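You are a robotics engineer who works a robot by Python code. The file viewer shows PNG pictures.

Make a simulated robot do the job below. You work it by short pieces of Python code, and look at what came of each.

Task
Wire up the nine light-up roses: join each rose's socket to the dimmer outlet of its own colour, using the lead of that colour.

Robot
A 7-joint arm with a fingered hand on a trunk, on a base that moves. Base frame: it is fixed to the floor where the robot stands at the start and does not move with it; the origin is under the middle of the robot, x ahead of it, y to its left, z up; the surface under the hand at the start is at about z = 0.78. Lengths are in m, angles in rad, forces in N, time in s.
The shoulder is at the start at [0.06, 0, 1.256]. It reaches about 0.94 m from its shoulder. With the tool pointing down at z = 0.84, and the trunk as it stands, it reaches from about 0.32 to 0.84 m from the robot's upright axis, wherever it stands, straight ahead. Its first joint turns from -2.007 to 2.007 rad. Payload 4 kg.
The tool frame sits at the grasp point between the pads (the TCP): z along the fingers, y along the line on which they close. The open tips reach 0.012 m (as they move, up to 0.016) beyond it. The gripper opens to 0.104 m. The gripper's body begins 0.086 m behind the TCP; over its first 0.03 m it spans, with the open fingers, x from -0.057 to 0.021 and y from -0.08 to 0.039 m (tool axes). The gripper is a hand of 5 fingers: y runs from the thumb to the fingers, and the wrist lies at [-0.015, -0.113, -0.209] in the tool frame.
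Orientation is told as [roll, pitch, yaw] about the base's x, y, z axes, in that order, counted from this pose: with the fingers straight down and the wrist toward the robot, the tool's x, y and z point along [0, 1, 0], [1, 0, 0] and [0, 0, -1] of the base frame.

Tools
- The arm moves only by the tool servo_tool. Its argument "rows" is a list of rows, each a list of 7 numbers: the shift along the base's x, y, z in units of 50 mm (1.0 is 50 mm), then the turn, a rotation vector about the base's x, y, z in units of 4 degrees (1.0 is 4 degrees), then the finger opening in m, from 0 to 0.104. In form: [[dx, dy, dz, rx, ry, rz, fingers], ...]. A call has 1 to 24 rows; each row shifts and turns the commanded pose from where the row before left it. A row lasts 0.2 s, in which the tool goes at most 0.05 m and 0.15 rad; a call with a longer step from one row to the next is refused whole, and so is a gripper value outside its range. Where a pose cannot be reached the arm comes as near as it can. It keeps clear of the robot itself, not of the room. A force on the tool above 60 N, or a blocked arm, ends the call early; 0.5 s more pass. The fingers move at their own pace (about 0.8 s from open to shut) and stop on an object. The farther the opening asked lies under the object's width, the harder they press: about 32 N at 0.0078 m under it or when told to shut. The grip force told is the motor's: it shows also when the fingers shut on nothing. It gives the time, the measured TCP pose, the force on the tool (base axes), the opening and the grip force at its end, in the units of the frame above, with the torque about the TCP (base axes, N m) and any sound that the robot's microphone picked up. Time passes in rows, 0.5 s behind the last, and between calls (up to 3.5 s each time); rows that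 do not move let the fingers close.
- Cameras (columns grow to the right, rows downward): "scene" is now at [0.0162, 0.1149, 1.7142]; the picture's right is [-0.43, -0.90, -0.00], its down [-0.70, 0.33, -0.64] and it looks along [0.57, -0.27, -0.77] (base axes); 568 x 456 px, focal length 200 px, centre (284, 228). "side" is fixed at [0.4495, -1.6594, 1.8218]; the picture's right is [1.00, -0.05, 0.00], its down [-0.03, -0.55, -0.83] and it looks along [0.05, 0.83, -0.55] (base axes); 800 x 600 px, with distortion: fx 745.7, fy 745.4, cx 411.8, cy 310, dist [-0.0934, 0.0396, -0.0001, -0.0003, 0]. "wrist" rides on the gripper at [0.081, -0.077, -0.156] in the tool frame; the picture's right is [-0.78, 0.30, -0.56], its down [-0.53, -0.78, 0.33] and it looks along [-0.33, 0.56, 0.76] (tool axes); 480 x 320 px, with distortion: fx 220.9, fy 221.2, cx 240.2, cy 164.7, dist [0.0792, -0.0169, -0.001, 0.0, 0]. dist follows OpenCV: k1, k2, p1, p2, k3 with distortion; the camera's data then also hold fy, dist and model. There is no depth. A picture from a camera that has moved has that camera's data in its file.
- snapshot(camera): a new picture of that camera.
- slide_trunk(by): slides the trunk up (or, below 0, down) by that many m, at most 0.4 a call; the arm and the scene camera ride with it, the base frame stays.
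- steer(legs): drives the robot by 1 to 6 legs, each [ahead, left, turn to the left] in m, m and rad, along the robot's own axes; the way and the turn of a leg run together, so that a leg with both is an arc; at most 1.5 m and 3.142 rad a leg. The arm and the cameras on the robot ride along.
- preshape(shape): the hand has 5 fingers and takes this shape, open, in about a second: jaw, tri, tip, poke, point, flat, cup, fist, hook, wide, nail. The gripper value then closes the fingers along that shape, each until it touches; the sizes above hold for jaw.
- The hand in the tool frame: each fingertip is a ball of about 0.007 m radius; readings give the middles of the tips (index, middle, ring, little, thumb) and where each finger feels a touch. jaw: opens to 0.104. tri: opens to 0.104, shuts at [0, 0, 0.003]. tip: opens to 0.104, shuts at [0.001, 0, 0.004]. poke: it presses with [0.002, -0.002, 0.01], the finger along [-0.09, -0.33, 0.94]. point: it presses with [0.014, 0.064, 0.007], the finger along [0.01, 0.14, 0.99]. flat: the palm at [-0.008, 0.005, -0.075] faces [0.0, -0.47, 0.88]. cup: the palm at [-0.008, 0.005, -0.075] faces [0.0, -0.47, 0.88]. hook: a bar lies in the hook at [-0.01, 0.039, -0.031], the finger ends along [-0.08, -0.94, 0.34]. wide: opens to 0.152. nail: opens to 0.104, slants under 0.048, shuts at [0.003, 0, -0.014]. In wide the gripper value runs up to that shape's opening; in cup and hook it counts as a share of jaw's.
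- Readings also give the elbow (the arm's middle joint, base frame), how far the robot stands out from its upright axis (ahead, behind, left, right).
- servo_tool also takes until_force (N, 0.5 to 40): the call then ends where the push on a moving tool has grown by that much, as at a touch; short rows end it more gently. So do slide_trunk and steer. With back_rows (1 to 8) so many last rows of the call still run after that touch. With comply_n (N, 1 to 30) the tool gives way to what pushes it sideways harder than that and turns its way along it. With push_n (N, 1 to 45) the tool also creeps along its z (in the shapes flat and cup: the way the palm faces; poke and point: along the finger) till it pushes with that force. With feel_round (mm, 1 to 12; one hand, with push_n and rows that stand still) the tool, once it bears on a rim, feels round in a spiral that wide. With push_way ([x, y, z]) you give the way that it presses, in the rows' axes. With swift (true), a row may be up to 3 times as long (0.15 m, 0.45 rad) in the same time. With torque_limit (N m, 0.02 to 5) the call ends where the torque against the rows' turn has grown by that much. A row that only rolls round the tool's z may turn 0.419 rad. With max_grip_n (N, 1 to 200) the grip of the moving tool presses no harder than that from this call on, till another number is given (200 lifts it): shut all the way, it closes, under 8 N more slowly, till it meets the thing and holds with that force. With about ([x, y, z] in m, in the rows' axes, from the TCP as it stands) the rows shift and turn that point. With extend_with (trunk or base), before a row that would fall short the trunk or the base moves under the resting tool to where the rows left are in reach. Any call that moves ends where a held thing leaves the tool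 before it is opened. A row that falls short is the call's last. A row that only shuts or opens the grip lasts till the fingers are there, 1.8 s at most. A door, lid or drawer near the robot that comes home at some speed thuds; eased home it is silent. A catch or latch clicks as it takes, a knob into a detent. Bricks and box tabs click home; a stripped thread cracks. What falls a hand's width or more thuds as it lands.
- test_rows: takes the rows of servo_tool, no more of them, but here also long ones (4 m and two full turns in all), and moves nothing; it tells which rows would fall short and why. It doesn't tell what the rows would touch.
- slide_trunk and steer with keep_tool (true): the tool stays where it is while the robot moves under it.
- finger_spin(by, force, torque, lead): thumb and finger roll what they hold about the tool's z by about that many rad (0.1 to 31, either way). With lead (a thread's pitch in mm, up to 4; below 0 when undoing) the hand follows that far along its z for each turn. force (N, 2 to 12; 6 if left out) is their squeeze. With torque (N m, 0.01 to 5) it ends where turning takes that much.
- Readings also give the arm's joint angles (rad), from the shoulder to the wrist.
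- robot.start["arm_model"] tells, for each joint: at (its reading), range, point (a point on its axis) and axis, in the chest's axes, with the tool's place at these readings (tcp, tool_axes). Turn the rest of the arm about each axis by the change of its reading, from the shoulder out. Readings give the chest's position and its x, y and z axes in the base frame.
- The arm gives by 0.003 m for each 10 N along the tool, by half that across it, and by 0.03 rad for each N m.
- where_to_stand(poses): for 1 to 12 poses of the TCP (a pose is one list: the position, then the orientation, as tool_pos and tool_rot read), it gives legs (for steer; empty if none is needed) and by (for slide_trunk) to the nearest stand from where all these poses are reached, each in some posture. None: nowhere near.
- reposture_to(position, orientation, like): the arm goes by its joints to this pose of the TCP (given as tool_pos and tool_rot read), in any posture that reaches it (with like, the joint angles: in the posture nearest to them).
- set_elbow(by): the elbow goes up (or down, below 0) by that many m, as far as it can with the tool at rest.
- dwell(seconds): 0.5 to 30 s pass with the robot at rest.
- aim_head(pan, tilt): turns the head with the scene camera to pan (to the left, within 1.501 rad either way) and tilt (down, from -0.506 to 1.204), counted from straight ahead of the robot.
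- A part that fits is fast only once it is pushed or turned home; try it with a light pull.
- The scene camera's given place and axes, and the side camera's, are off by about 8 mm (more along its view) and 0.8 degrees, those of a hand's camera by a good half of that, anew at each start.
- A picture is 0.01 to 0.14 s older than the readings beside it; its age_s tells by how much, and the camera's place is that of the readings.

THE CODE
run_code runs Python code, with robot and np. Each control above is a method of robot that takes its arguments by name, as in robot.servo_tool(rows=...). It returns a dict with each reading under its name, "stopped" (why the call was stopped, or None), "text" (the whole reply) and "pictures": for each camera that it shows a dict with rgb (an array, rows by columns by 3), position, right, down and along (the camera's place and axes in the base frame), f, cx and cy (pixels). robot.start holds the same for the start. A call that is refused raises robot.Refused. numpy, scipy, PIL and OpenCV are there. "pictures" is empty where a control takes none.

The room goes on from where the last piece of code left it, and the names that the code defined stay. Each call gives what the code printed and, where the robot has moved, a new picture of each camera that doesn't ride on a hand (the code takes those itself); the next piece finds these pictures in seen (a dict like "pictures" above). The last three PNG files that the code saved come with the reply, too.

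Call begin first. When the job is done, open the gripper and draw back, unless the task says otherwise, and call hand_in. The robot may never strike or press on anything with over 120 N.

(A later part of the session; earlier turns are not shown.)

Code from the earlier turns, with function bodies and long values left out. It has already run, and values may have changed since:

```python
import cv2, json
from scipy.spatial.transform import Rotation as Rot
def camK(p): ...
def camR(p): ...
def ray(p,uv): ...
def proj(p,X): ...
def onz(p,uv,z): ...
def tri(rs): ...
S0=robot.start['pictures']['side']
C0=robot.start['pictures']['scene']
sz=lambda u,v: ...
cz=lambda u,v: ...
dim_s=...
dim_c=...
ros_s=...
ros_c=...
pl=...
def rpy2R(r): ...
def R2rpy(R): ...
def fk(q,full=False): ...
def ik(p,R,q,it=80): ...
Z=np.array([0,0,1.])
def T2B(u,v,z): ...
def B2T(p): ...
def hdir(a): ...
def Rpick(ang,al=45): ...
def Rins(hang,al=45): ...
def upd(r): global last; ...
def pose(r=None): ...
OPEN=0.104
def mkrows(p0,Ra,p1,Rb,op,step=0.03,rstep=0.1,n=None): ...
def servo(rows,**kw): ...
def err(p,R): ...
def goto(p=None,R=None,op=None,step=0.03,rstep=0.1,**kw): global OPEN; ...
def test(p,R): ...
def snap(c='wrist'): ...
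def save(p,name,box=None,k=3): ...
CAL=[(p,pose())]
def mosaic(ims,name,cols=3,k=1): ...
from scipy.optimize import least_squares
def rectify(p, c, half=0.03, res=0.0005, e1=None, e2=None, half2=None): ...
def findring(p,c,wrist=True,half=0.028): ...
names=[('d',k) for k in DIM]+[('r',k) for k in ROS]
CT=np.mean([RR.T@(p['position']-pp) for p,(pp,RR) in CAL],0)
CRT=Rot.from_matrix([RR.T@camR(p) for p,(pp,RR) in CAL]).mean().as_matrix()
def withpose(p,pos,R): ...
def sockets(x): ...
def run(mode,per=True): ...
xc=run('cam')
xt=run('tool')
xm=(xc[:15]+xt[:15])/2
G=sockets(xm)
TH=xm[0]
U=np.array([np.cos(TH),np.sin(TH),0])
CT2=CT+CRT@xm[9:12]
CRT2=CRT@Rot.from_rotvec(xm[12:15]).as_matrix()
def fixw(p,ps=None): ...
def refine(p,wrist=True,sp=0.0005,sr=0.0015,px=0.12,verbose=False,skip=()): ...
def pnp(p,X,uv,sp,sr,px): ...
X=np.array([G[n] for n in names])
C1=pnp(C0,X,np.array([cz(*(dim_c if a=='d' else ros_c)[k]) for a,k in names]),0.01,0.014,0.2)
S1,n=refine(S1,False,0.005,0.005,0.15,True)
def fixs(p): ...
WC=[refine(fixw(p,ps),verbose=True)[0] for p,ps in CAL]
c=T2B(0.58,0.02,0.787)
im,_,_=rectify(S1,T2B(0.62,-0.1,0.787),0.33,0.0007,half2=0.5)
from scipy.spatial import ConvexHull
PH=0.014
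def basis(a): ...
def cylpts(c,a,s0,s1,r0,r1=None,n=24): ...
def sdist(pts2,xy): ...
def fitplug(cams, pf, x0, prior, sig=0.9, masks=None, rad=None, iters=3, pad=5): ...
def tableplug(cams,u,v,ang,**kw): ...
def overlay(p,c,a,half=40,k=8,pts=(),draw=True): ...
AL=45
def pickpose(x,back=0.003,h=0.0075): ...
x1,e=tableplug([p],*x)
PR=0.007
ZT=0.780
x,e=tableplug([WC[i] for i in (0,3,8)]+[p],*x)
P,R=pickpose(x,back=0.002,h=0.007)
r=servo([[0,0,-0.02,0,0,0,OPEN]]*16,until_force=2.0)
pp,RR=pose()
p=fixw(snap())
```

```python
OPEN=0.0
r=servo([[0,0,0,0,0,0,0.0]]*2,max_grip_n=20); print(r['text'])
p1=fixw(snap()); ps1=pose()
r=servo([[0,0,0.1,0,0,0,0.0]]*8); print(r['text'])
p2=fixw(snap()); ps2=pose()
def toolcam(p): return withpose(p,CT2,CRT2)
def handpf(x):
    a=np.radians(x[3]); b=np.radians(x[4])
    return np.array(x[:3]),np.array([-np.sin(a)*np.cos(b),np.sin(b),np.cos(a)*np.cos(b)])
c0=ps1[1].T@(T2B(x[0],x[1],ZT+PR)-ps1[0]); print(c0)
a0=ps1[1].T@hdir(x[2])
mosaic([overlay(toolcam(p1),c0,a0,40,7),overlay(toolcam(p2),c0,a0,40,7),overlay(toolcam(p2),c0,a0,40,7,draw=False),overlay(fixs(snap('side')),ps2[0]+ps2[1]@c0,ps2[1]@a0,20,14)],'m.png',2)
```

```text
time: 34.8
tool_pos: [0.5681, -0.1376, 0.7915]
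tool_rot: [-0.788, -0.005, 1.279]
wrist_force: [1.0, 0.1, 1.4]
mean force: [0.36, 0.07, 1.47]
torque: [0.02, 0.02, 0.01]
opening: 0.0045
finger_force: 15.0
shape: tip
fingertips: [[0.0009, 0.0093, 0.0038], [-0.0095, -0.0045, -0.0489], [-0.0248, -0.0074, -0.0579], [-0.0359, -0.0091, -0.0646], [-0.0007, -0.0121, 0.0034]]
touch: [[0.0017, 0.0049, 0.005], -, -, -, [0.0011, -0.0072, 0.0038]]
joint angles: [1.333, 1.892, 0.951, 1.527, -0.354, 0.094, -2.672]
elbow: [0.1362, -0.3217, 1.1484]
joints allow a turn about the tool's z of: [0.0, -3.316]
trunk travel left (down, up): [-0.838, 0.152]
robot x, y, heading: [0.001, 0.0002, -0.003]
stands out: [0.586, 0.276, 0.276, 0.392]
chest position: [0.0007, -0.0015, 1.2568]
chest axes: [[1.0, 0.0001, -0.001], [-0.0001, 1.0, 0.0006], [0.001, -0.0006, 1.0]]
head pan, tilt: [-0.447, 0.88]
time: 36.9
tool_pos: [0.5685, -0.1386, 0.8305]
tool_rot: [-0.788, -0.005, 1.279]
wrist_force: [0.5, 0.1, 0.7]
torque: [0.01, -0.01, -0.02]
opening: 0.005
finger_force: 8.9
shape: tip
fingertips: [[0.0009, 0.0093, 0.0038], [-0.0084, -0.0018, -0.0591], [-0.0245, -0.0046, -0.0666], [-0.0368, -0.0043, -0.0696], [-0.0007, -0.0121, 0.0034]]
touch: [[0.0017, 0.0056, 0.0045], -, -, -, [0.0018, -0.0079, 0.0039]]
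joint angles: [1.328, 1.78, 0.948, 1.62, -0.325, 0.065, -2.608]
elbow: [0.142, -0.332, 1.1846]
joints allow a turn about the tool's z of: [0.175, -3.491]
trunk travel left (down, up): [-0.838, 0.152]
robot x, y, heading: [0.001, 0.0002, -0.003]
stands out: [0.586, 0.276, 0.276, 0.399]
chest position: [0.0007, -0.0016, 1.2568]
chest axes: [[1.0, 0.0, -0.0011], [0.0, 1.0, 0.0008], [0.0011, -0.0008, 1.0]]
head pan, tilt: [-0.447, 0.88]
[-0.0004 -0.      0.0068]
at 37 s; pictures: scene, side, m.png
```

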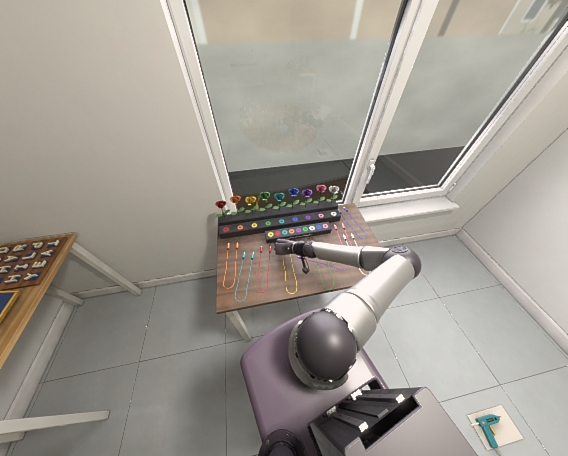

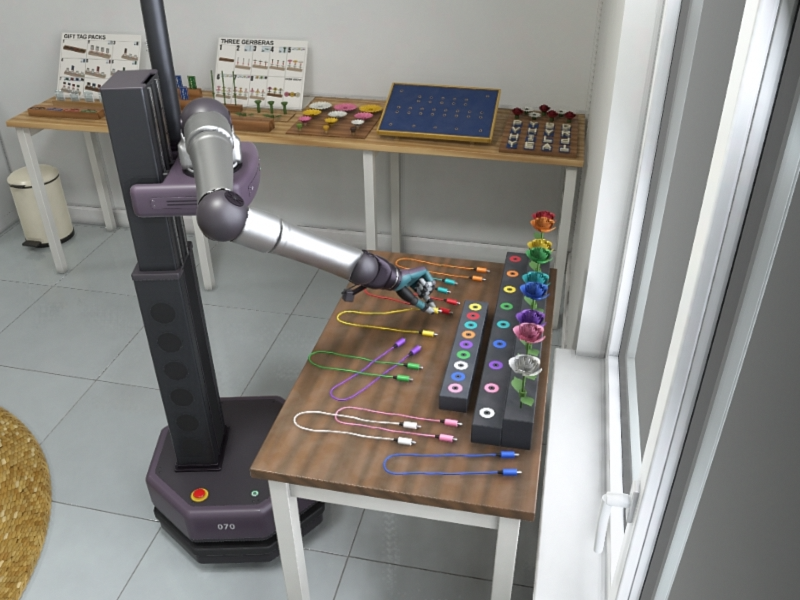

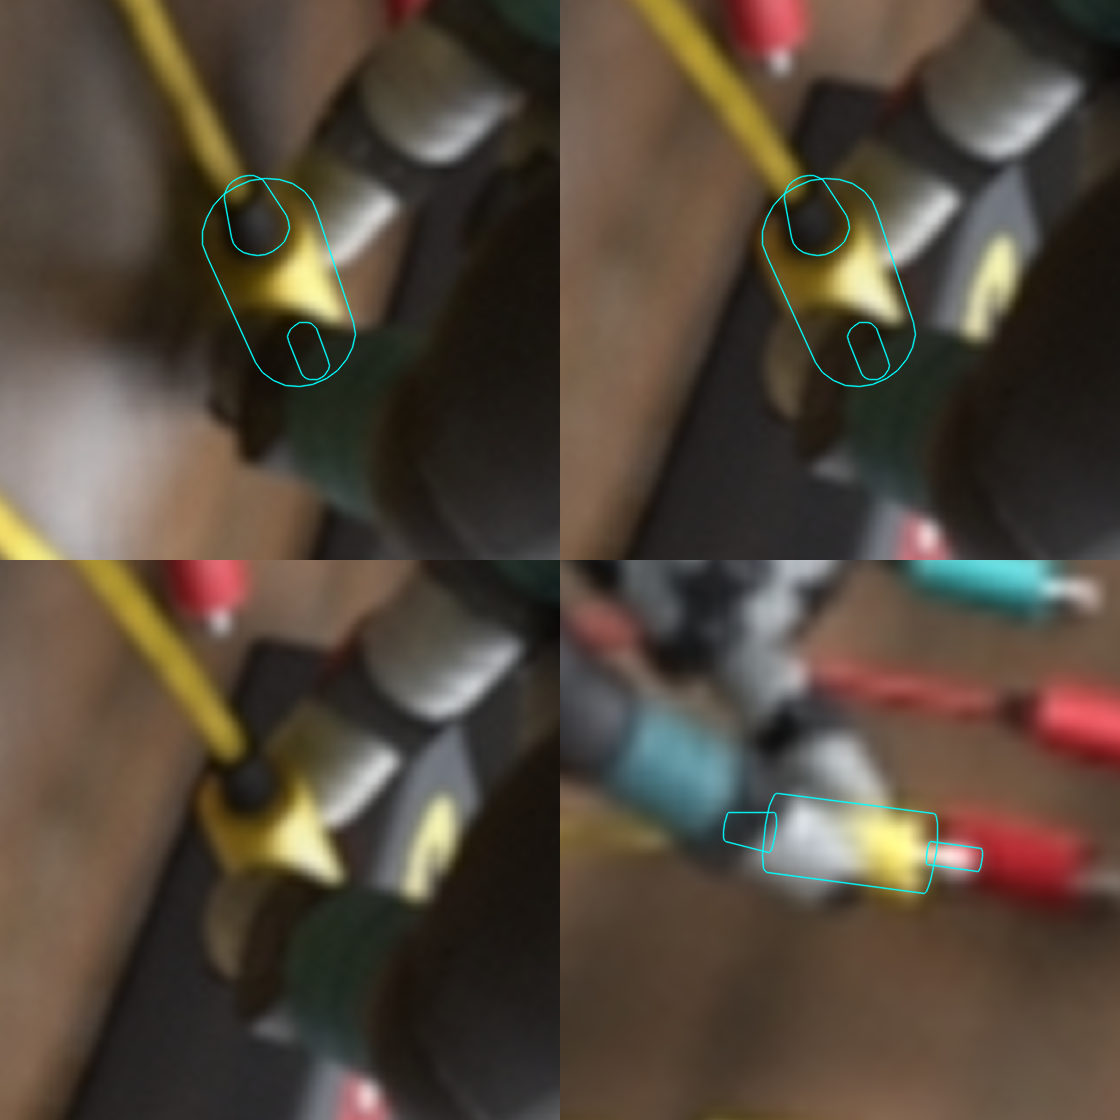

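```python
P=T2B(0.64,0.04,0.89); R=Rins(70,AL)
r=goto(pose()[0]+Z*0.05,step=0.015)
print(test(P,R))
r=goto(P,R,rstep=0.08); print(r['text'])
p3=fixw(snap()); ps3=pose(); s3=fixs(snap('side')); c3=snap('scene')
c0[1]=-0.0011
mosaic([overlay(toolcam(p3),c0,a0,40,7),overlay(toolcam(p3),c0,a0,40,7,draw=False),overlay(s3,ps3[0]+ps3[1]@c0,ps3[1]@a0,20,14),overlay(s3,ps3[0]+ps3[1]@c0,ps3[1]@a0,56,5,draw=False)],'m.png',2)
```

```text
every row is in reach
fingertips at the last pose, as now bent (base frame): [[0.639, -0.126, 0.889], [0.601, -0.162, 0.927], [0.59, -0.175, 0.92], [0.583, -0.184, 0.915], [0.621, -0.115, 0.889]]
pose error [0.0031 0.0048]
time: 45.2
tool_pos: [0.6297, -0.1223, 0.893]
tool_rot: [0.781, 0.001, -0.603]
wrist_force: [-0.6, 0.6, -0.4]
torque: [-0.01, 0.0, 0.0]
opening: 0.0053
finger_force: 8.7
shape: tip
fingertips: [[0.0017, 0.009, 0.0035], [-0.0084, -0.0018, -0.0591], [-0.0245, -0.0046, -0.0666], [-0.0368, -0.0043, -0.0696], [-0.0008, -0.012, 0.0032]]
touch: [[0.0017, 0.0049, 0.006], -, -, -, [0.0023, -0.0069, 0.0035]]
joint angles: [1.342, 1.958, 1.257, 1.607, 0.623, -0.389, -1.482]
elbow: [0.1336, -0.3151, 1.1273]
joints allow a turn about the tool's z of: [0.175, -2.793]
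trunk travel left (down, up): [-0.838, 0.152]
robot x, y, heading: [0.001, 0.0002, -0.003]
stands out: [0.652, 0.276, 0.276, 0.392]
chest position: [0.0008, -0.0016, 1.2573]
chest axes: [[1.0, 0.0, -0.0012], [0.0, 1.0, 0.0007], [0.0012, -0.0007, 1.0]]
head pan, tilt: [-0.447, 0.88]
at 45 s; pictures: scene, side, m.png
```

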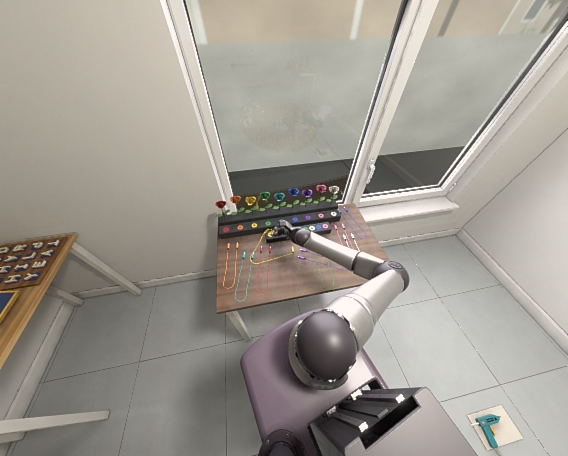

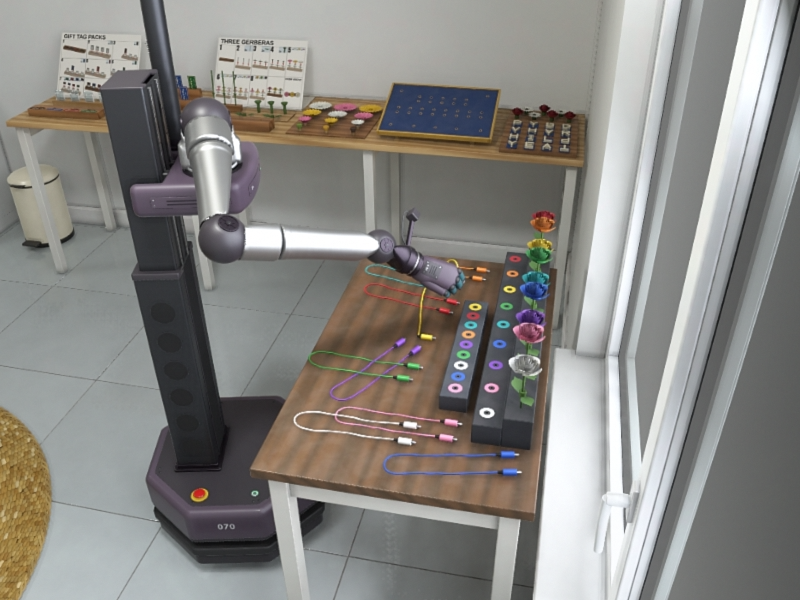

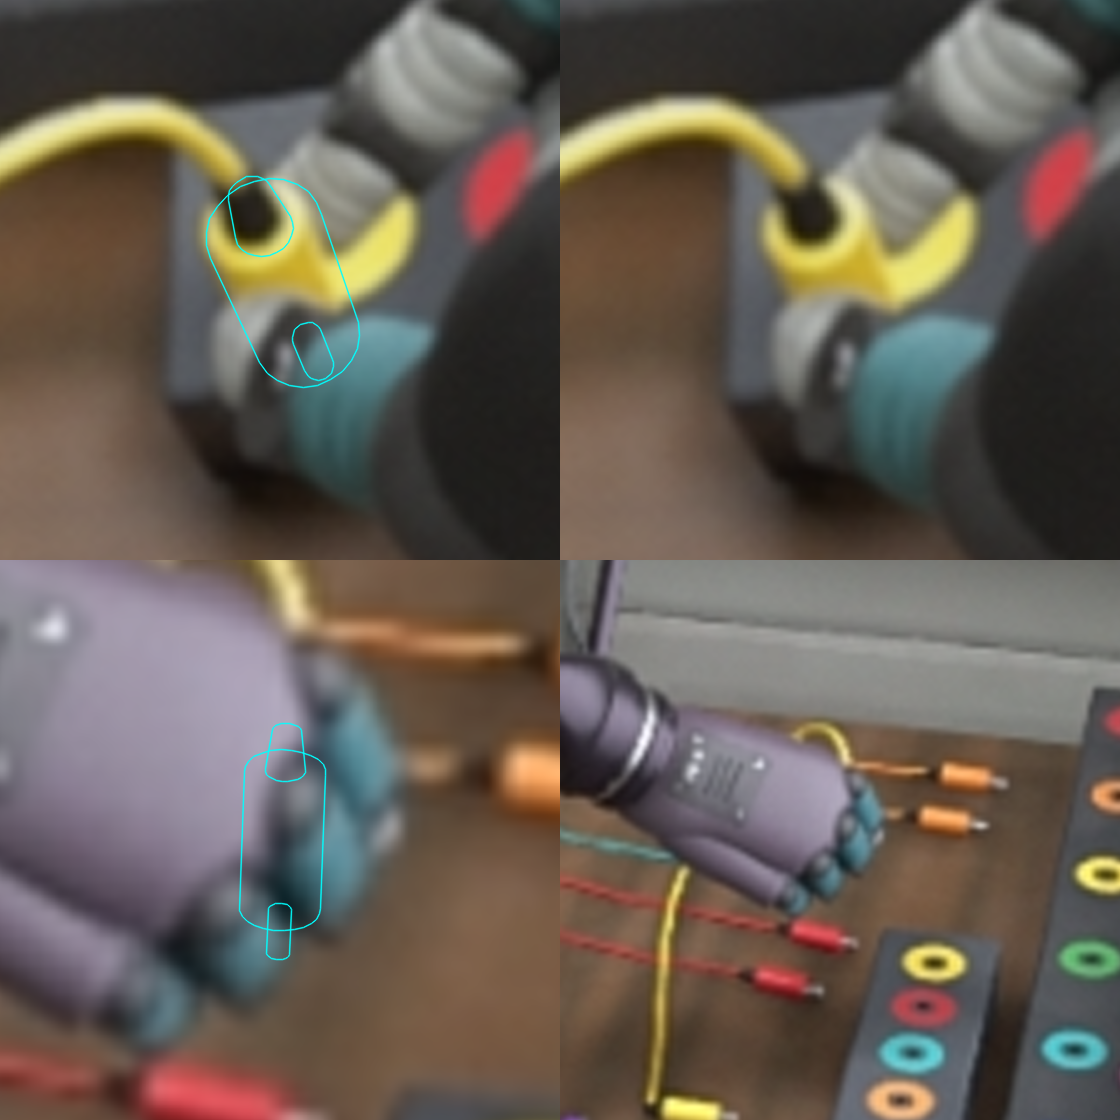

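```python
THUMB=np.zeros((320,480),np.uint8)
m=proj(toolcam(p3),c0)[0]; ox,oy=int(m[0])-40,int(m[1])-40; print(ox,oy)
cv2.fillPoly(THUMB,[np.array([(ox+a/7,oy+b/7) for a,b in [(200,330),(215,295),(255,278),(300,284),(335,300),(420,300),(470,220),(560,150),(560,560),(200,560)]]).round().astype(np.int32)],1)
A45=np.array([-np.sin(np.radians(AL)),0,np.cos(np.radians(AL))]); W45=np.array([np.cos(np.radians(AL)),0,np.sin(np.radians(AL))]); Yt=np.array([0,1.,0])
def handpf(x):
    # x: across, y, centre's lead over the grasp point, alpha, beta
    a=np.radians(x[3]); b=np.radians(x[4]); ax=np.array([-np.sin(a)*np.cos(b),np.sin(b),np.cos(a)*np.cos(b)])
    return W45*x[0]+Yt*x[1]+A45*0.002+ax*x[2],ax
for pp_ in (p1,p2,p3):
    xh,e=fitplug([toolcam(pp_)],handpf,[0.0046,-0.001,0.003,45,0],[0.0002,0.0002,0.0004,10,10],masks=[THUMB]); print(xh,e)
P=T2B(0.60,0.06,0.89)
r=goto(P,R); print(r['touch'])
p4=fixw(snap()); ps4=pose(); c4=snap('scene')
xh,e=fitplug([toolcam(p4)],handpf,[0.0046,-0.001,0.003,45,0],[0.0002,0.0002,0.0004,10,10],masks=[THUMB]); print(xh,e)
def fixc(c):
    # the scene camera's mounting error, carried along with the head
    Rr=camR(c)@camR(C0).T
    return withpose(c,c['position']+Rr@(C1['position']-C0['position']),Rr@camR(C1))
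c,a=handpf(xh)
mosaic([overlay(toolcam(p4),c,a,25,11),overlay(toolcam(p4),c,a,25,11,draw=False),overlay(fixc(c4),ps4[0]+ps4[1]@c,ps4[1]@a,11,25),overlay(fixc(c4),ps4[0]+ps4[1]@c,ps4[1]@a,25,11,draw=False)],'m.png',2)
```

```text
188 165
[ 0.0042 -0.0008  0.0033 37.8978  8.9009] 0.21913867238869145
[ 0.0048 -0.0011  0.0031 46.0203 -3.4433] 0.14554632620876962
[-0.0001 -0.0009  0.0033 40.3589 27.9933] 0.486117121171553
[[0.0024, 0.0048, 0.0051], None, None, None, [0.0018, -0.007, 0.0033]]
[ 0.0053 -0.0013  0.0031 32.7025 17.5152] 0.15025888195112583
at 47 s; pictures: scene, side, m.png
```

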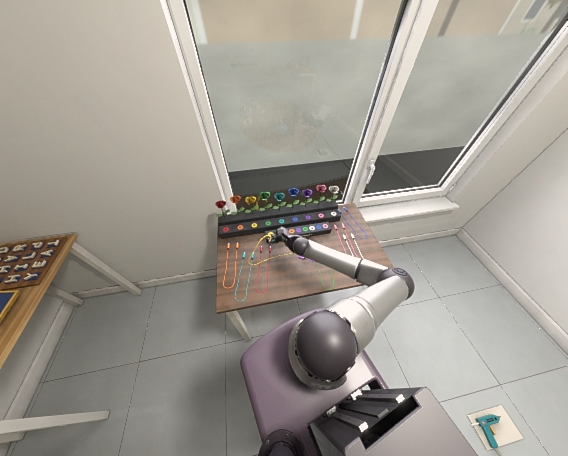

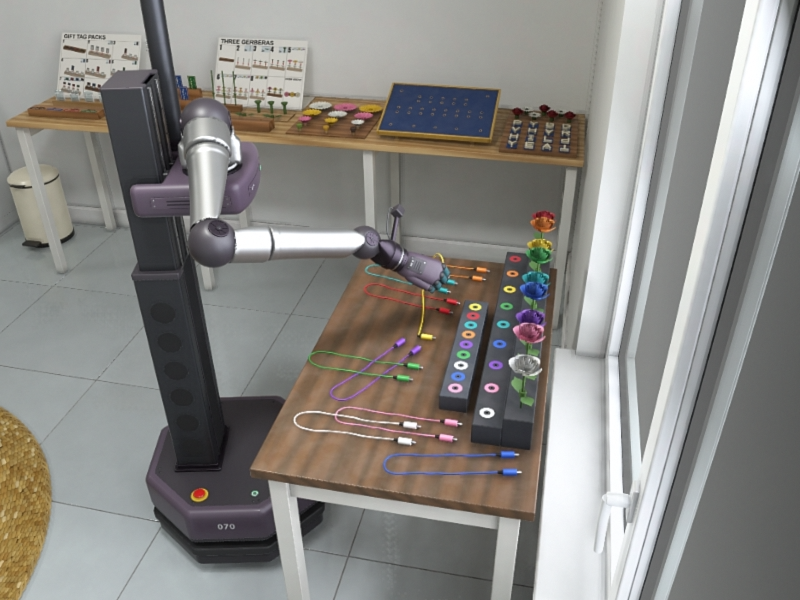

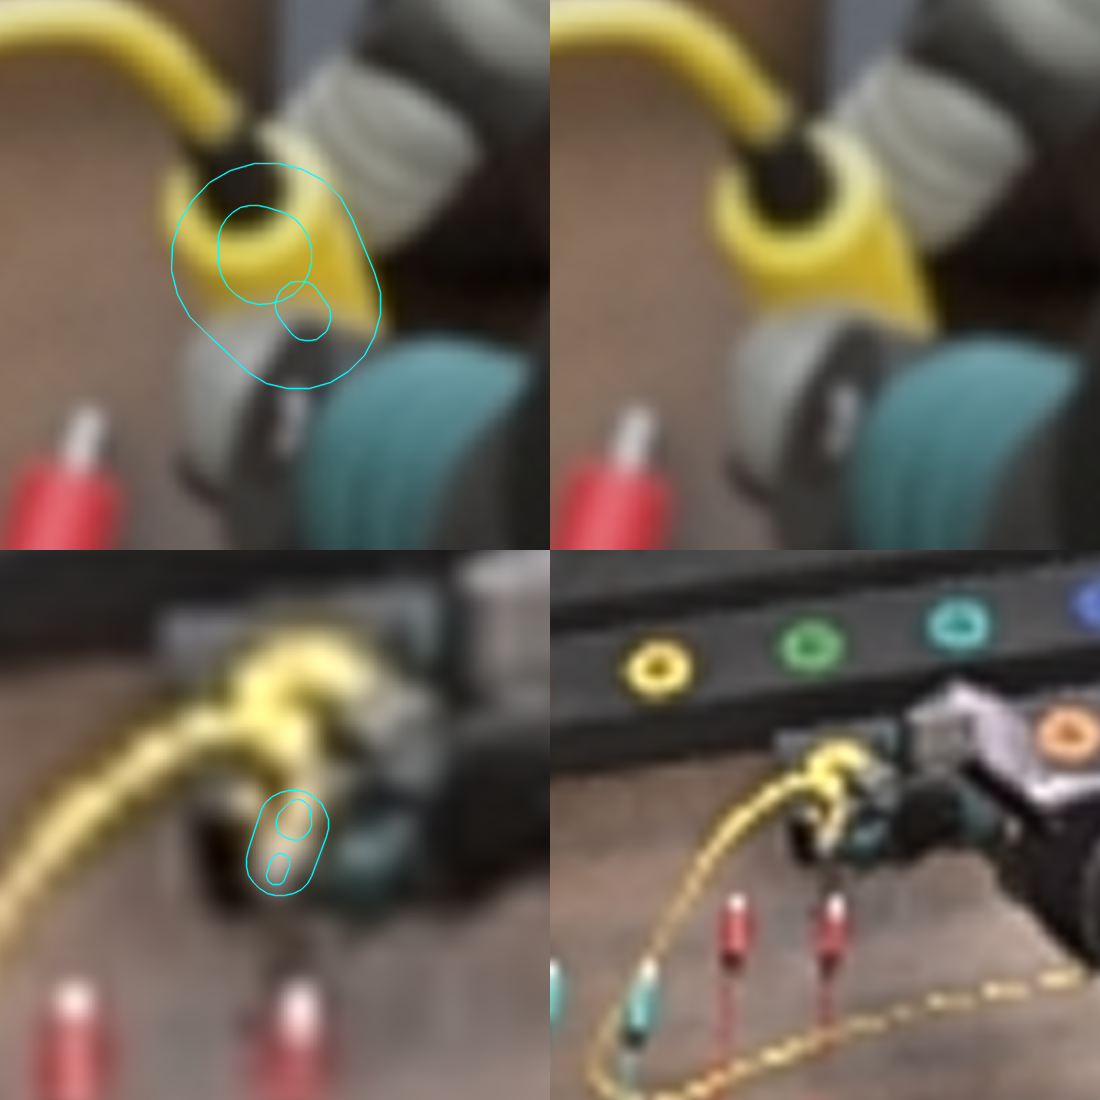

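```python
from scipy.special import erf
RB0,RB1,LB=0.0038,0.0027,0.008
def ring3(c,a,s,r,n=32):
    e,f=basis(a); t=np.arange(n)*2*np.pi/n; return c+a*s+r*(np.outer(np.cos(t),e)+np.outer(np.sin(t),f))
def fitrgb(p,pf,x0,prior,mask=None,sig=0.95,iters=3,xs=None,dims=None,ret=False):
    x0=np.array(x0,float); x=x0.copy() if xs is None else np.array(xs,float); prior=np.array(prior,float)
    H,W_=p['rgb'].shape[:2]
    for it in range(iters):
        c,a=pf(x); P2=proj(p,cylpts(c,a,-PH,PH,PR))
        lo=np.maximum(P2.min(0)-16,0).astype(int); hi=np.minimum(P2.max(0)+16,[W_-1,H-1]).astype(int)
        xx,yy=np.meshgrid(np.arange(lo[0],hi[0]+1),np.arange(lo[1],hi[1]+1)); xy=np.c_[xx.ravel(),yy.ravel()].astype(float)
        crop=np.ascontiguousarray(p['rgb'][lo[1]:hi[1]+1,lo[0]:hi[0]+1])
        sd=np.minimum(sdist(P2,xy),sdist(proj(p,cylpts(c,a,-PH-LB,-PH,RB1,RB0)),xy))
        sc=sdist(proj(p,cylpts(c,a,-PH-LB-0.02,-PH-LB-0.004,0.003)),xy)
        mk=np.zeros(len(xy),bool) if mask is None else mask[yy.ravel(),xx.ravel()].astype(bool)
        g=3.5 if it==0 else 2.3
        bg=cv2.inpaint(crop,((sd<g)|(sc<2)|mk).reshape(xx.shape).astype(np.uint8),2,cv2.INPAINT_TELEA).reshape(-1,3).astype(float)
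        use=(sd<g+0.5)&~mk&(sc>0.5); I=crop.reshape(-1,3).astype(float)[use]; B=bg[use]; q=xy[use]
        def model(x):
            c,a=pf(x); pr,rb0,rb1,lb=(PR,RB0,RB1,LB) if dims is None else dims(x)
            soft=lambda X:0.5*(1-erf(sdist(proj(p,X),q)/sig/1.414))
            body=soft(cylpts(c,a,-PH,PH,pr,n=32)); boot=soft(cylpts(c,a,-PH-lb,-PH,rb1,rb0)); cab=soft(cylpts(c,a,-PH-lb-0.01,-PH-lb,0.002))
            rear=(p['position']-(c-a*PH))@a<0
            face=np.minimum(soft(ring3(c,a,-PH,pr)),body)*rear
            e=proj(p,np.array([c-a*PH,c+a*PH])); d=(e[1]-e[0])/np.linalg.norm(e[1]-e[0]); rp=pr*p['f']/np.linalg.norm(c-p['position'])
            t=np.clip((q-e[0])@np.array([-d[1],d[0]])/rp,-1,1)
            if rear: k=(1-boot)*(1-cab); bo=boot*(1-cab); ca=cab
            else: k=1; bo=boot*(1-body); ca=cab*(1-boot)*(1-body)
            side=(body-face)*k; A=np.c_[side,side*t,side*t*t,face*k,bo,ca]
            wb=np.clip(1-side-face*k-bo-ca,0,1)
            Y=I-wb[:,None]*B; wt=1/np.sqrt(1+2*wb)
            C=np.linalg.solve((A*wt[:,None]**2).T@A+1e-2*np.eye(6),(A*wt[:,None]**2).T@Y)
            return (Y-A@C)*wt[:,None]
        s=least_squares(lambda x:np.r_[model(x).ravel()/25,(x-x0)/prior],x,x_scale=prior,loss='soft_l1',max_nfev=30); x=s.x
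    return x,round(float(np.sqrt(np.mean(model(x)**2))),1)
XH0=[0.0046,-0.001,0.003,45,0]; XHS=[0.0004,0.0004,0.0008,10,10]
for pp_ in (p1,p2,p3,p4):
    print(fitrgb(toolcam(pp_),handpf,XH0,XHS,THUMB))
    print('   ',fitrgb(toolcam(pp_),handpf,XH0+[PR,RB0,RB1,LB],XHS+[.0005,.0005,.0005,.001],THUMB,dims=lambda x:x[5:]))
xh,e=fitrgb(toolcam(p4),handpf,XH0,XHS,THUMB); c,a=handpf(xh)
mosaic([overlay(toolcam(p4),c,a,25,11),overlay(toolcam(p2),*handpf(fitrgb(toolcam(p2),handpf,XH0,XHS,THUMB)[0]),25,11)],'m.png',2)
```

```text
(array([  0.0049,  -0.0028,   0.0097,  78.3129, -21.1939]), 8.6)
    (array([ 0.0045, -0.001 ,  0.0033, 48.4932,  3.6221,  0.0056,  0.0031,  0.0028,  0.008 ]), 8.8)
(array([ 0.0059, -0.0013,  0.0032, 48.0041, -4.6675]), 10.6)
    (array([ 0.0049, -0.0013,  0.0031, 48.0251, -0.7395,  0.0059,  0.0034,  0.0036,  0.0083]), 9.4)
(array([  0.0067,  -0.0003,   0.0073,  55.8065, -15.385 ]), 11.7)
    (array([ 0.0052, -0.0011,  0.0026, 48.8486, -2.3995,  0.006 ,  0.0035,  0.0026,  0.0092]), 8.5)
(array([  0.0063,  -0.0006,   0.0066,  55.3204, -14.4211]), 11.7)
    (array([ 0.0051, -0.001 ,  0.0022, 48.3961, -1.0709,  0.0059,  0.0034,  0.0026,  0.01  ]), 8.5)
at 47 s; pictures: m.png
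```

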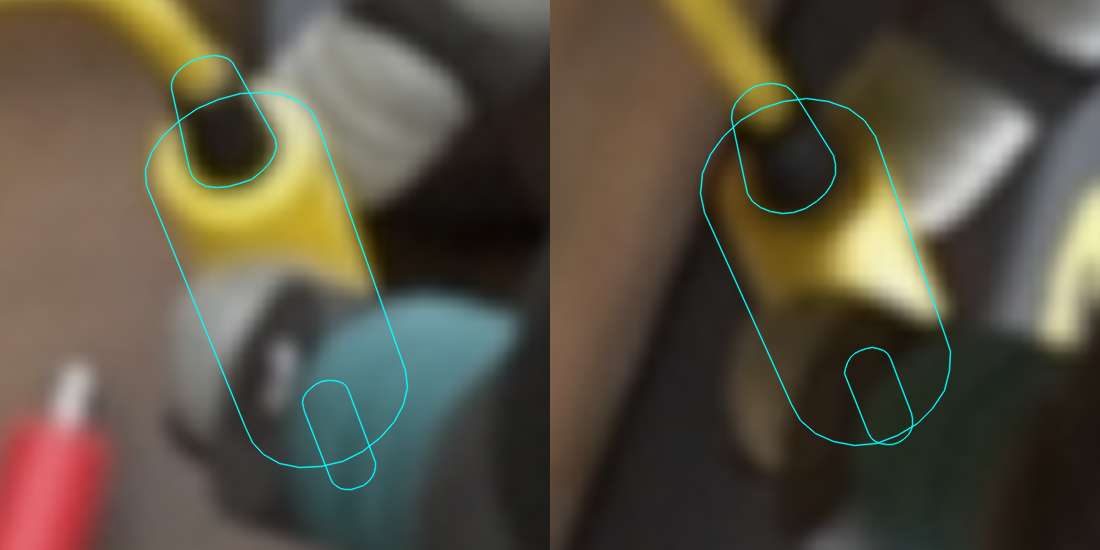

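```python
PR=0.0062;RB0,RB1,LB=0.0034,0.0026,0.009; LP=0.009
for pp_ in (p1,p2,p3,p4): print(fitrgb(toolcam(pp_),handpf,XH0,XHS,THUMB))
xh,e=fitrgb(toolcam(p4),handpf,XH0,XHS,THUMB)
def inspose(xh,S,h,up):
    # tool pose with the plug upright and the pin's tip 'up' above S
    c,a=handpf(xh); R=Rins(h,AL); d=R@a
    ax=np.cross(d,-Z); n=np.linalg.norm(ax)
    if n>1e-9: R=Rot.from_rotvec(ax/n*np.arctan2(n,d@-Z)).as_matrix()@R
    return S+Z*up-R@(c+a*(PH+LP)),R
def vispose(p,ps=None,skip=(),verbose=True):
    # tool pose from the readings, refined by the rings that the wrist camera sees
    q,n=refine(p,verbose=verbose,skip=skip); R=camR(q)@CRT2.T
    return q['position']-R@CT2,R
def tipof(xh,ps):
    c,a=handpf(xh); return ps[0]+ps[1]@(c+a*(PH+LP))
S=G[('d','yellow')]; H=70
P,R=inspose(xh,S,H,0.03); goto(P,R)
P,R=inspose(xh,S,H,0.005); r=goto(P,R,step=0.01)
p=fixw(snap()); vp=vispose(p); print('tip-socket mm, by readings',B2T(tipof(xh,pose())-S)*1000,'by rings',B2T(tipof(xh,vp)-S)*1000)
print(fitrgb(toolcam(p),handpf,XH0,XHS,THUMB))
d=S-tipof(xh,vp); d[2]=0
r=servo([list(np.r_[d/0.05,0,0,0,0.0])]); 
r=servo([[0,0,-0.02,0,0,0,0.0]]*15,until_force=3.0); print(r['text'])
print('tip-socket',B2T(tipof(xh,pose())-S)*1000)
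p5=fixw(snap()); c,a=handpf(xh)
mosaic([overlay(toolcam(p),c,a,40,7),overlay(toolcam(p5),c,a,40,7)],'m.png',2)
```

```text
(array([ 0.0048, -0.0017,  0.0044, 52.5954, -1.0203]), 9.9)
(array([ 0.0049, -0.0017,  0.0034, 49.7377, -4.2441]), 9.6)
(array([ 0.0052, -0.0014,  0.0034, 50.8143, -5.9114]), 9.0)
(array([ 0.0051, -0.0014,  0.0032, 50.6344, -5.3542]), 9.4)
STOPPED: stopped in row 3: the held thing left the tool; the commanded pose is now the measured one
pose error [0.0031 0.0049]
4 rings [ 0.5  0.   0.2 -0.2 -1.  -0.5] rms px 0.027
tip-socket mm, by readings [-1.1555 -0.2932  5.8081] by rings [-0.7901  0.0603  5.5441]
(array([  0.0048,  -0.0015,   0.012 ,  55.6497, -15.8891]), 14.0)
time: 56.2
tool_pos: [0.6758, -0.1314, 0.8397]
tool_rot: [0.884, -0.09, -0.602]
wrist_force: [-0.2, -0.2, 0.0]
torque: [-0.03, 0.02, 0.02]
opening: 0.0
finger_force: 20.0
shape: tip
fingertips: [[0.0033, -0.0035, 0.0018], [-0.0086, -0.0046, -0.0479], [-0.0247, -0.0073, -0.0563], [-0.0366, -0.0079, -0.0613], [-0.0071, 0.0012, 0.0003]]
joint angles: [1.164, 1.965, 1.105, 1.306, -0.674, -0.152, -0.089]
elbow: [0.1878, -0.2967, 1.1257]
joints allow a turn about the tool's z of: [2.443, 0.0]
trunk travel left (down, up): [-0.84, 0.15]
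robot x, y, heading: [0.001, 0.0002, -0.003]
stands out: [0.699, 0.276, 0.276, 0.368]
chest position: [0.0014, -0.0014, 1.2603]
chest axes: [[1.0, 0.0, -0.0014], [0.0, 1.0, 0.0007], [0.0014, -0.0007, 1.0]]
head pan, tilt: [-0.447, 0.88]
tip-socket [-0.6509  0.1488 -8.9919]
at 56 s; pictures: scene, side, m.png
```

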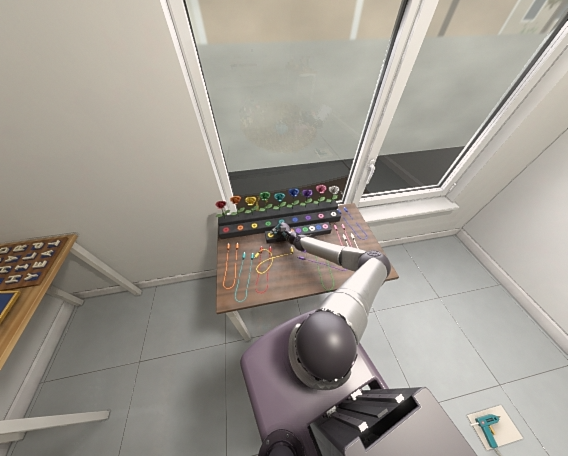

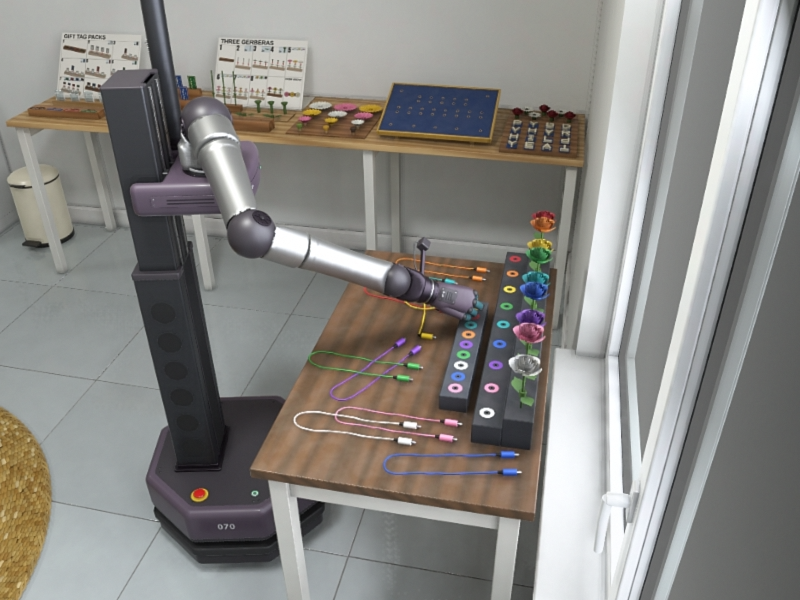

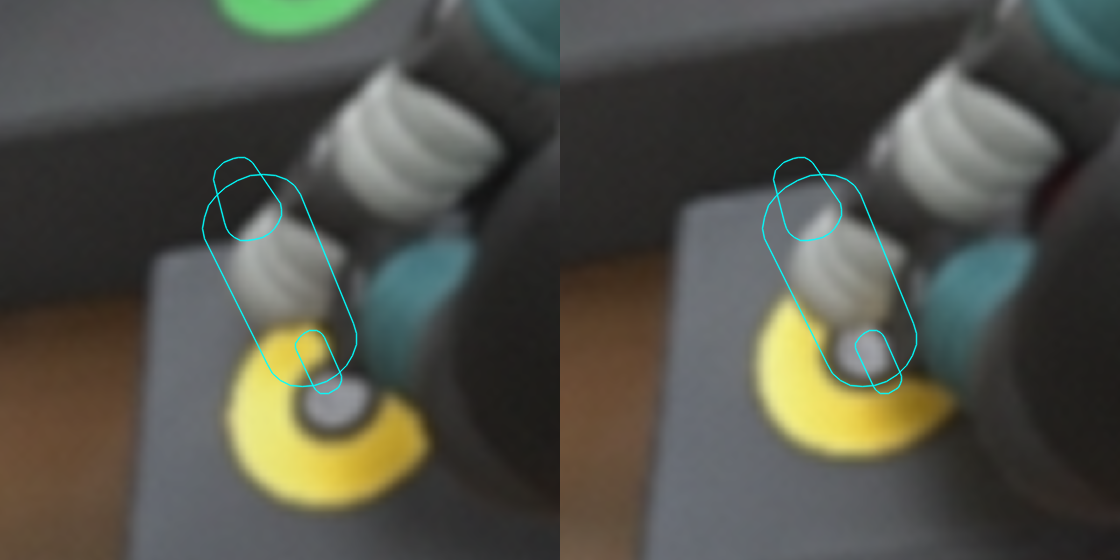

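```python
r=goto(pose()[0]+Z*0.06,op=0.03,step=0.02)
r=goto(T2B(0.60,0.02,0.92),Rins(90,25))
p=fixw(snap()); p,n=refine(p,verbose=True); save(p,'w.png',k=2.5); print(r['joint angles'])
def topview(p,name,c=(0.6,-0.08),half=0.28,half2=0.46,res=0.0007,z=0.786,grid=True):
    im,_,_=rectify(p,T2B(c[0],c[1],z),half,res,half2=half2); im=im.copy()
    if grid:
        for u in np.arange(np.ceil((c[0]-half)*20)/20,c[0]+half,0.05):
            y=int(round((c[0]+half-u)/res)); cv2.line(im,(0,y),(12,y),(0,255,255),1); cv2.putText(im,'%.2f'%u,(14,y+4),0,0.4,(0,255,255),1)
            for v in np.arange(np.ceil((c[1]-half2)*20)/20,c[1]+half2,0.05):
                xx=int(round((c[1]+half2-v)/res)); cv2.drawMarker(im,(xx,y),(0,255,255),cv2.MARKER_CROSS,5,1)
                cv2.putText(im,'%.2f'%v,(xx-18,12),0,0.4,(0,255,255),1)
    if name: save(im,name,k=1)
    return im
topview(p,'t.png',(0.6,0.08),0.15,0.2,0.0004);
```

```text
4 rings [-0.   0.   0.1 -0.1 -0.2  0.5] rms px 0.052
[1.011, 1.246, 0.686, 1.695, -0.384, -0.099, -0.089]
at 61 s; pictures: scene, side, w.png, t.png
```

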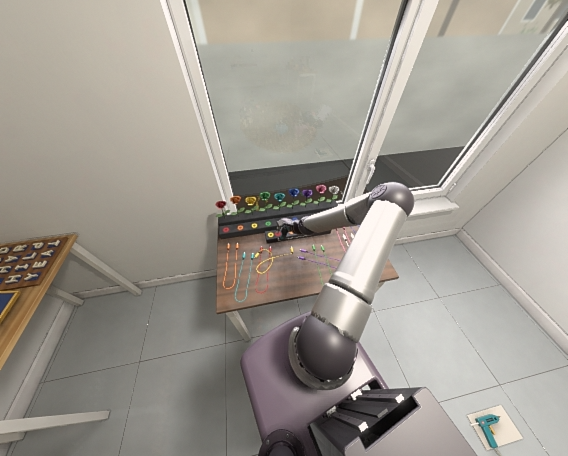

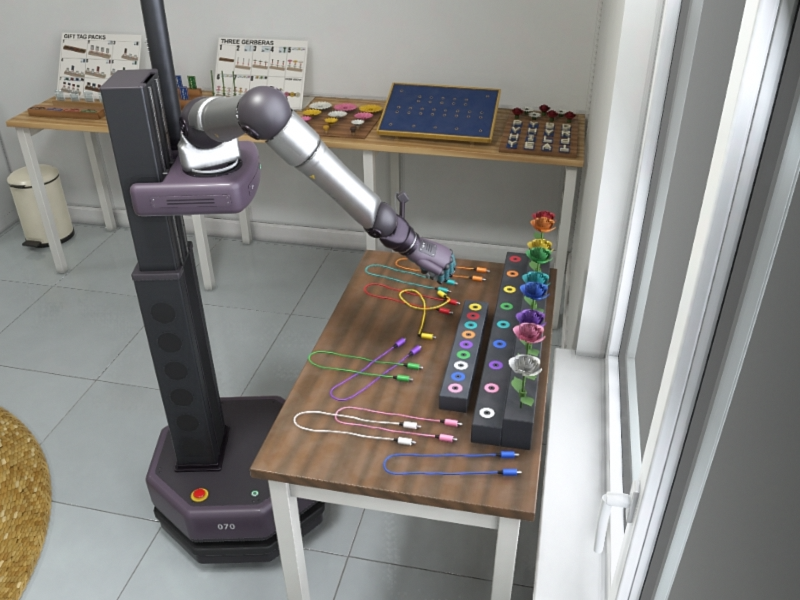

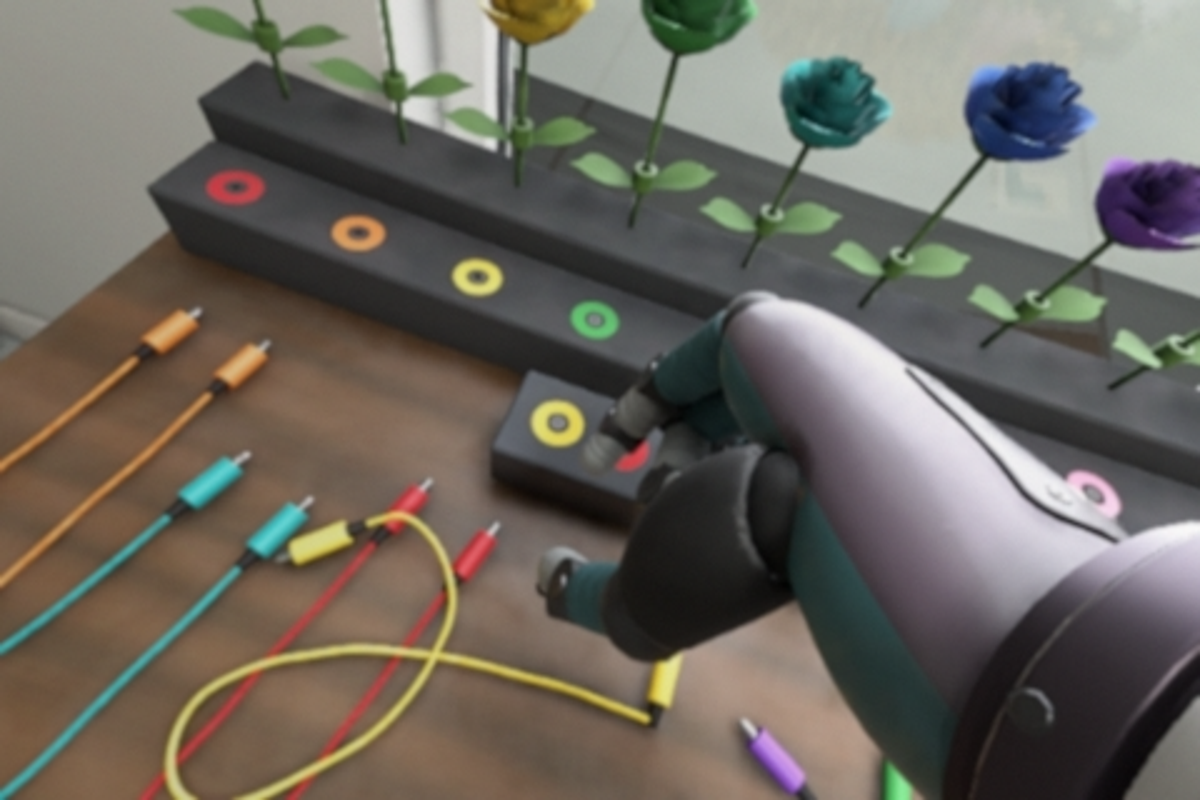

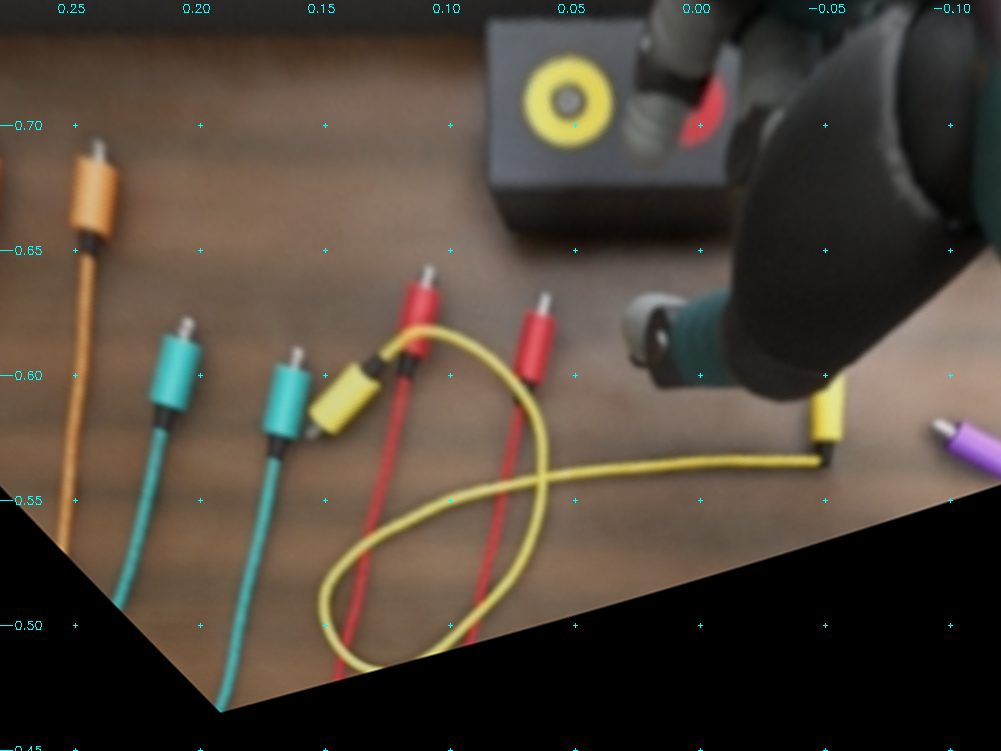

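```python
r=goto(T2B(0.56,-0.05,0.90),Rpick(-5,80),op=0.03,rstep=0.12); print(r['joint angles'])
ims=[];ims2=[]
for sh in ['tip','nail','tri']:
    upd(robot.preshape(shape=sh))
    for o in (0.04,0.024,0.012,0.006):
        OPEN=o; r=servo([[0,0,0,0,0,0,o]]*3); print(sh,o,r['opening'],[r['fingertips'][i] for i in (0,1,4)])
        if o in (0.024,0.006):
            ims.append(overlay(toolcam(snap()),np.zeros(3),Z,58,4,draw=False)); ims2.append(overlay(fixc(snap('scene')),pose()[0],Z,29,8,draw=False))
OPEN=0.03; upd(robot.preshape(shape='tip'))
mosaic(ims[0::2]+ims[1::2]+ims2[1::2],'m.png',3)
```

```text
[1.314, 1.628, 1.192, 1.457, -0.915, 0.831, -1.503]
tip 0.04 0.0375 [[0.0, 0.0271, 0.0044], [-0.0077, -0.0035, -0.0467], [0.0, -0.0272, 0.0028]]
tip 0.024 0.0251 [[-0.0003, 0.0189, 0.0043], [-0.0094, -0.0034, -0.0479], [-0.0003, -0.0201, 0.0028]]
tip 0.012 0.0111 [[0.0012, 0.0115, 0.0045], [-0.0076, -0.0033, -0.0466], [0.0003, -0.0122, 0.0025]]
tip 0.006 0.0046 [[0.0008, 0.0102, 0.0038], [-0.0082, -0.0039, -0.0466], [-0.0003, -0.0102, 0.0033]]
nail 0.04 0.0416 [[0.0011, 0.028, -0.0141], [-0.0086, -0.0037, -0.0471], [0.0007, -0.0281, -0.0147]]
nail 0.024 0.0234 [[0.0031, 0.0193, -0.0137], [-0.0085, -0.0044, -0.047], [0.0028, -0.0199, -0.0147]]
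nail 0.012 0.0111 [[0.0029, 0.0133, -0.0142], [-0.0085, -0.0044, -0.047], [0.0027, -0.0129, -0.0148]]
nail 0.006 0.0059 [[0.0031, 0.0094, -0.014], [-0.0076, -0.0049, -0.0465], [0.0019, -0.0113, -0.0151]]
tri 0.04 0.0388 [[0.0083, 0.0269, 0.0035], [-0.0081, 0.0271, 0.0033], [-0.0001, -0.0282, 0.004]]
tri 0.024 0.0231 [[0.0082, 0.0196, 0.0035], [-0.0091, 0.0189, 0.0036], [0.0003, -0.0185, 0.0032]]
tri 0.012 0.0122 [[0.0077, 0.0127, 0.0039], [-0.0092, 0.0134, 0.004], [-0.0002, -0.0127, 0.0031]]
tri 0.006 0.0051 [[0.0091, 0.0101, 0.0042], [-0.0094, 0.0105, 0.0042], [-0.0003, -0.0111, 0.003]]
at 87 s; pictures: scene, side, m.png
```

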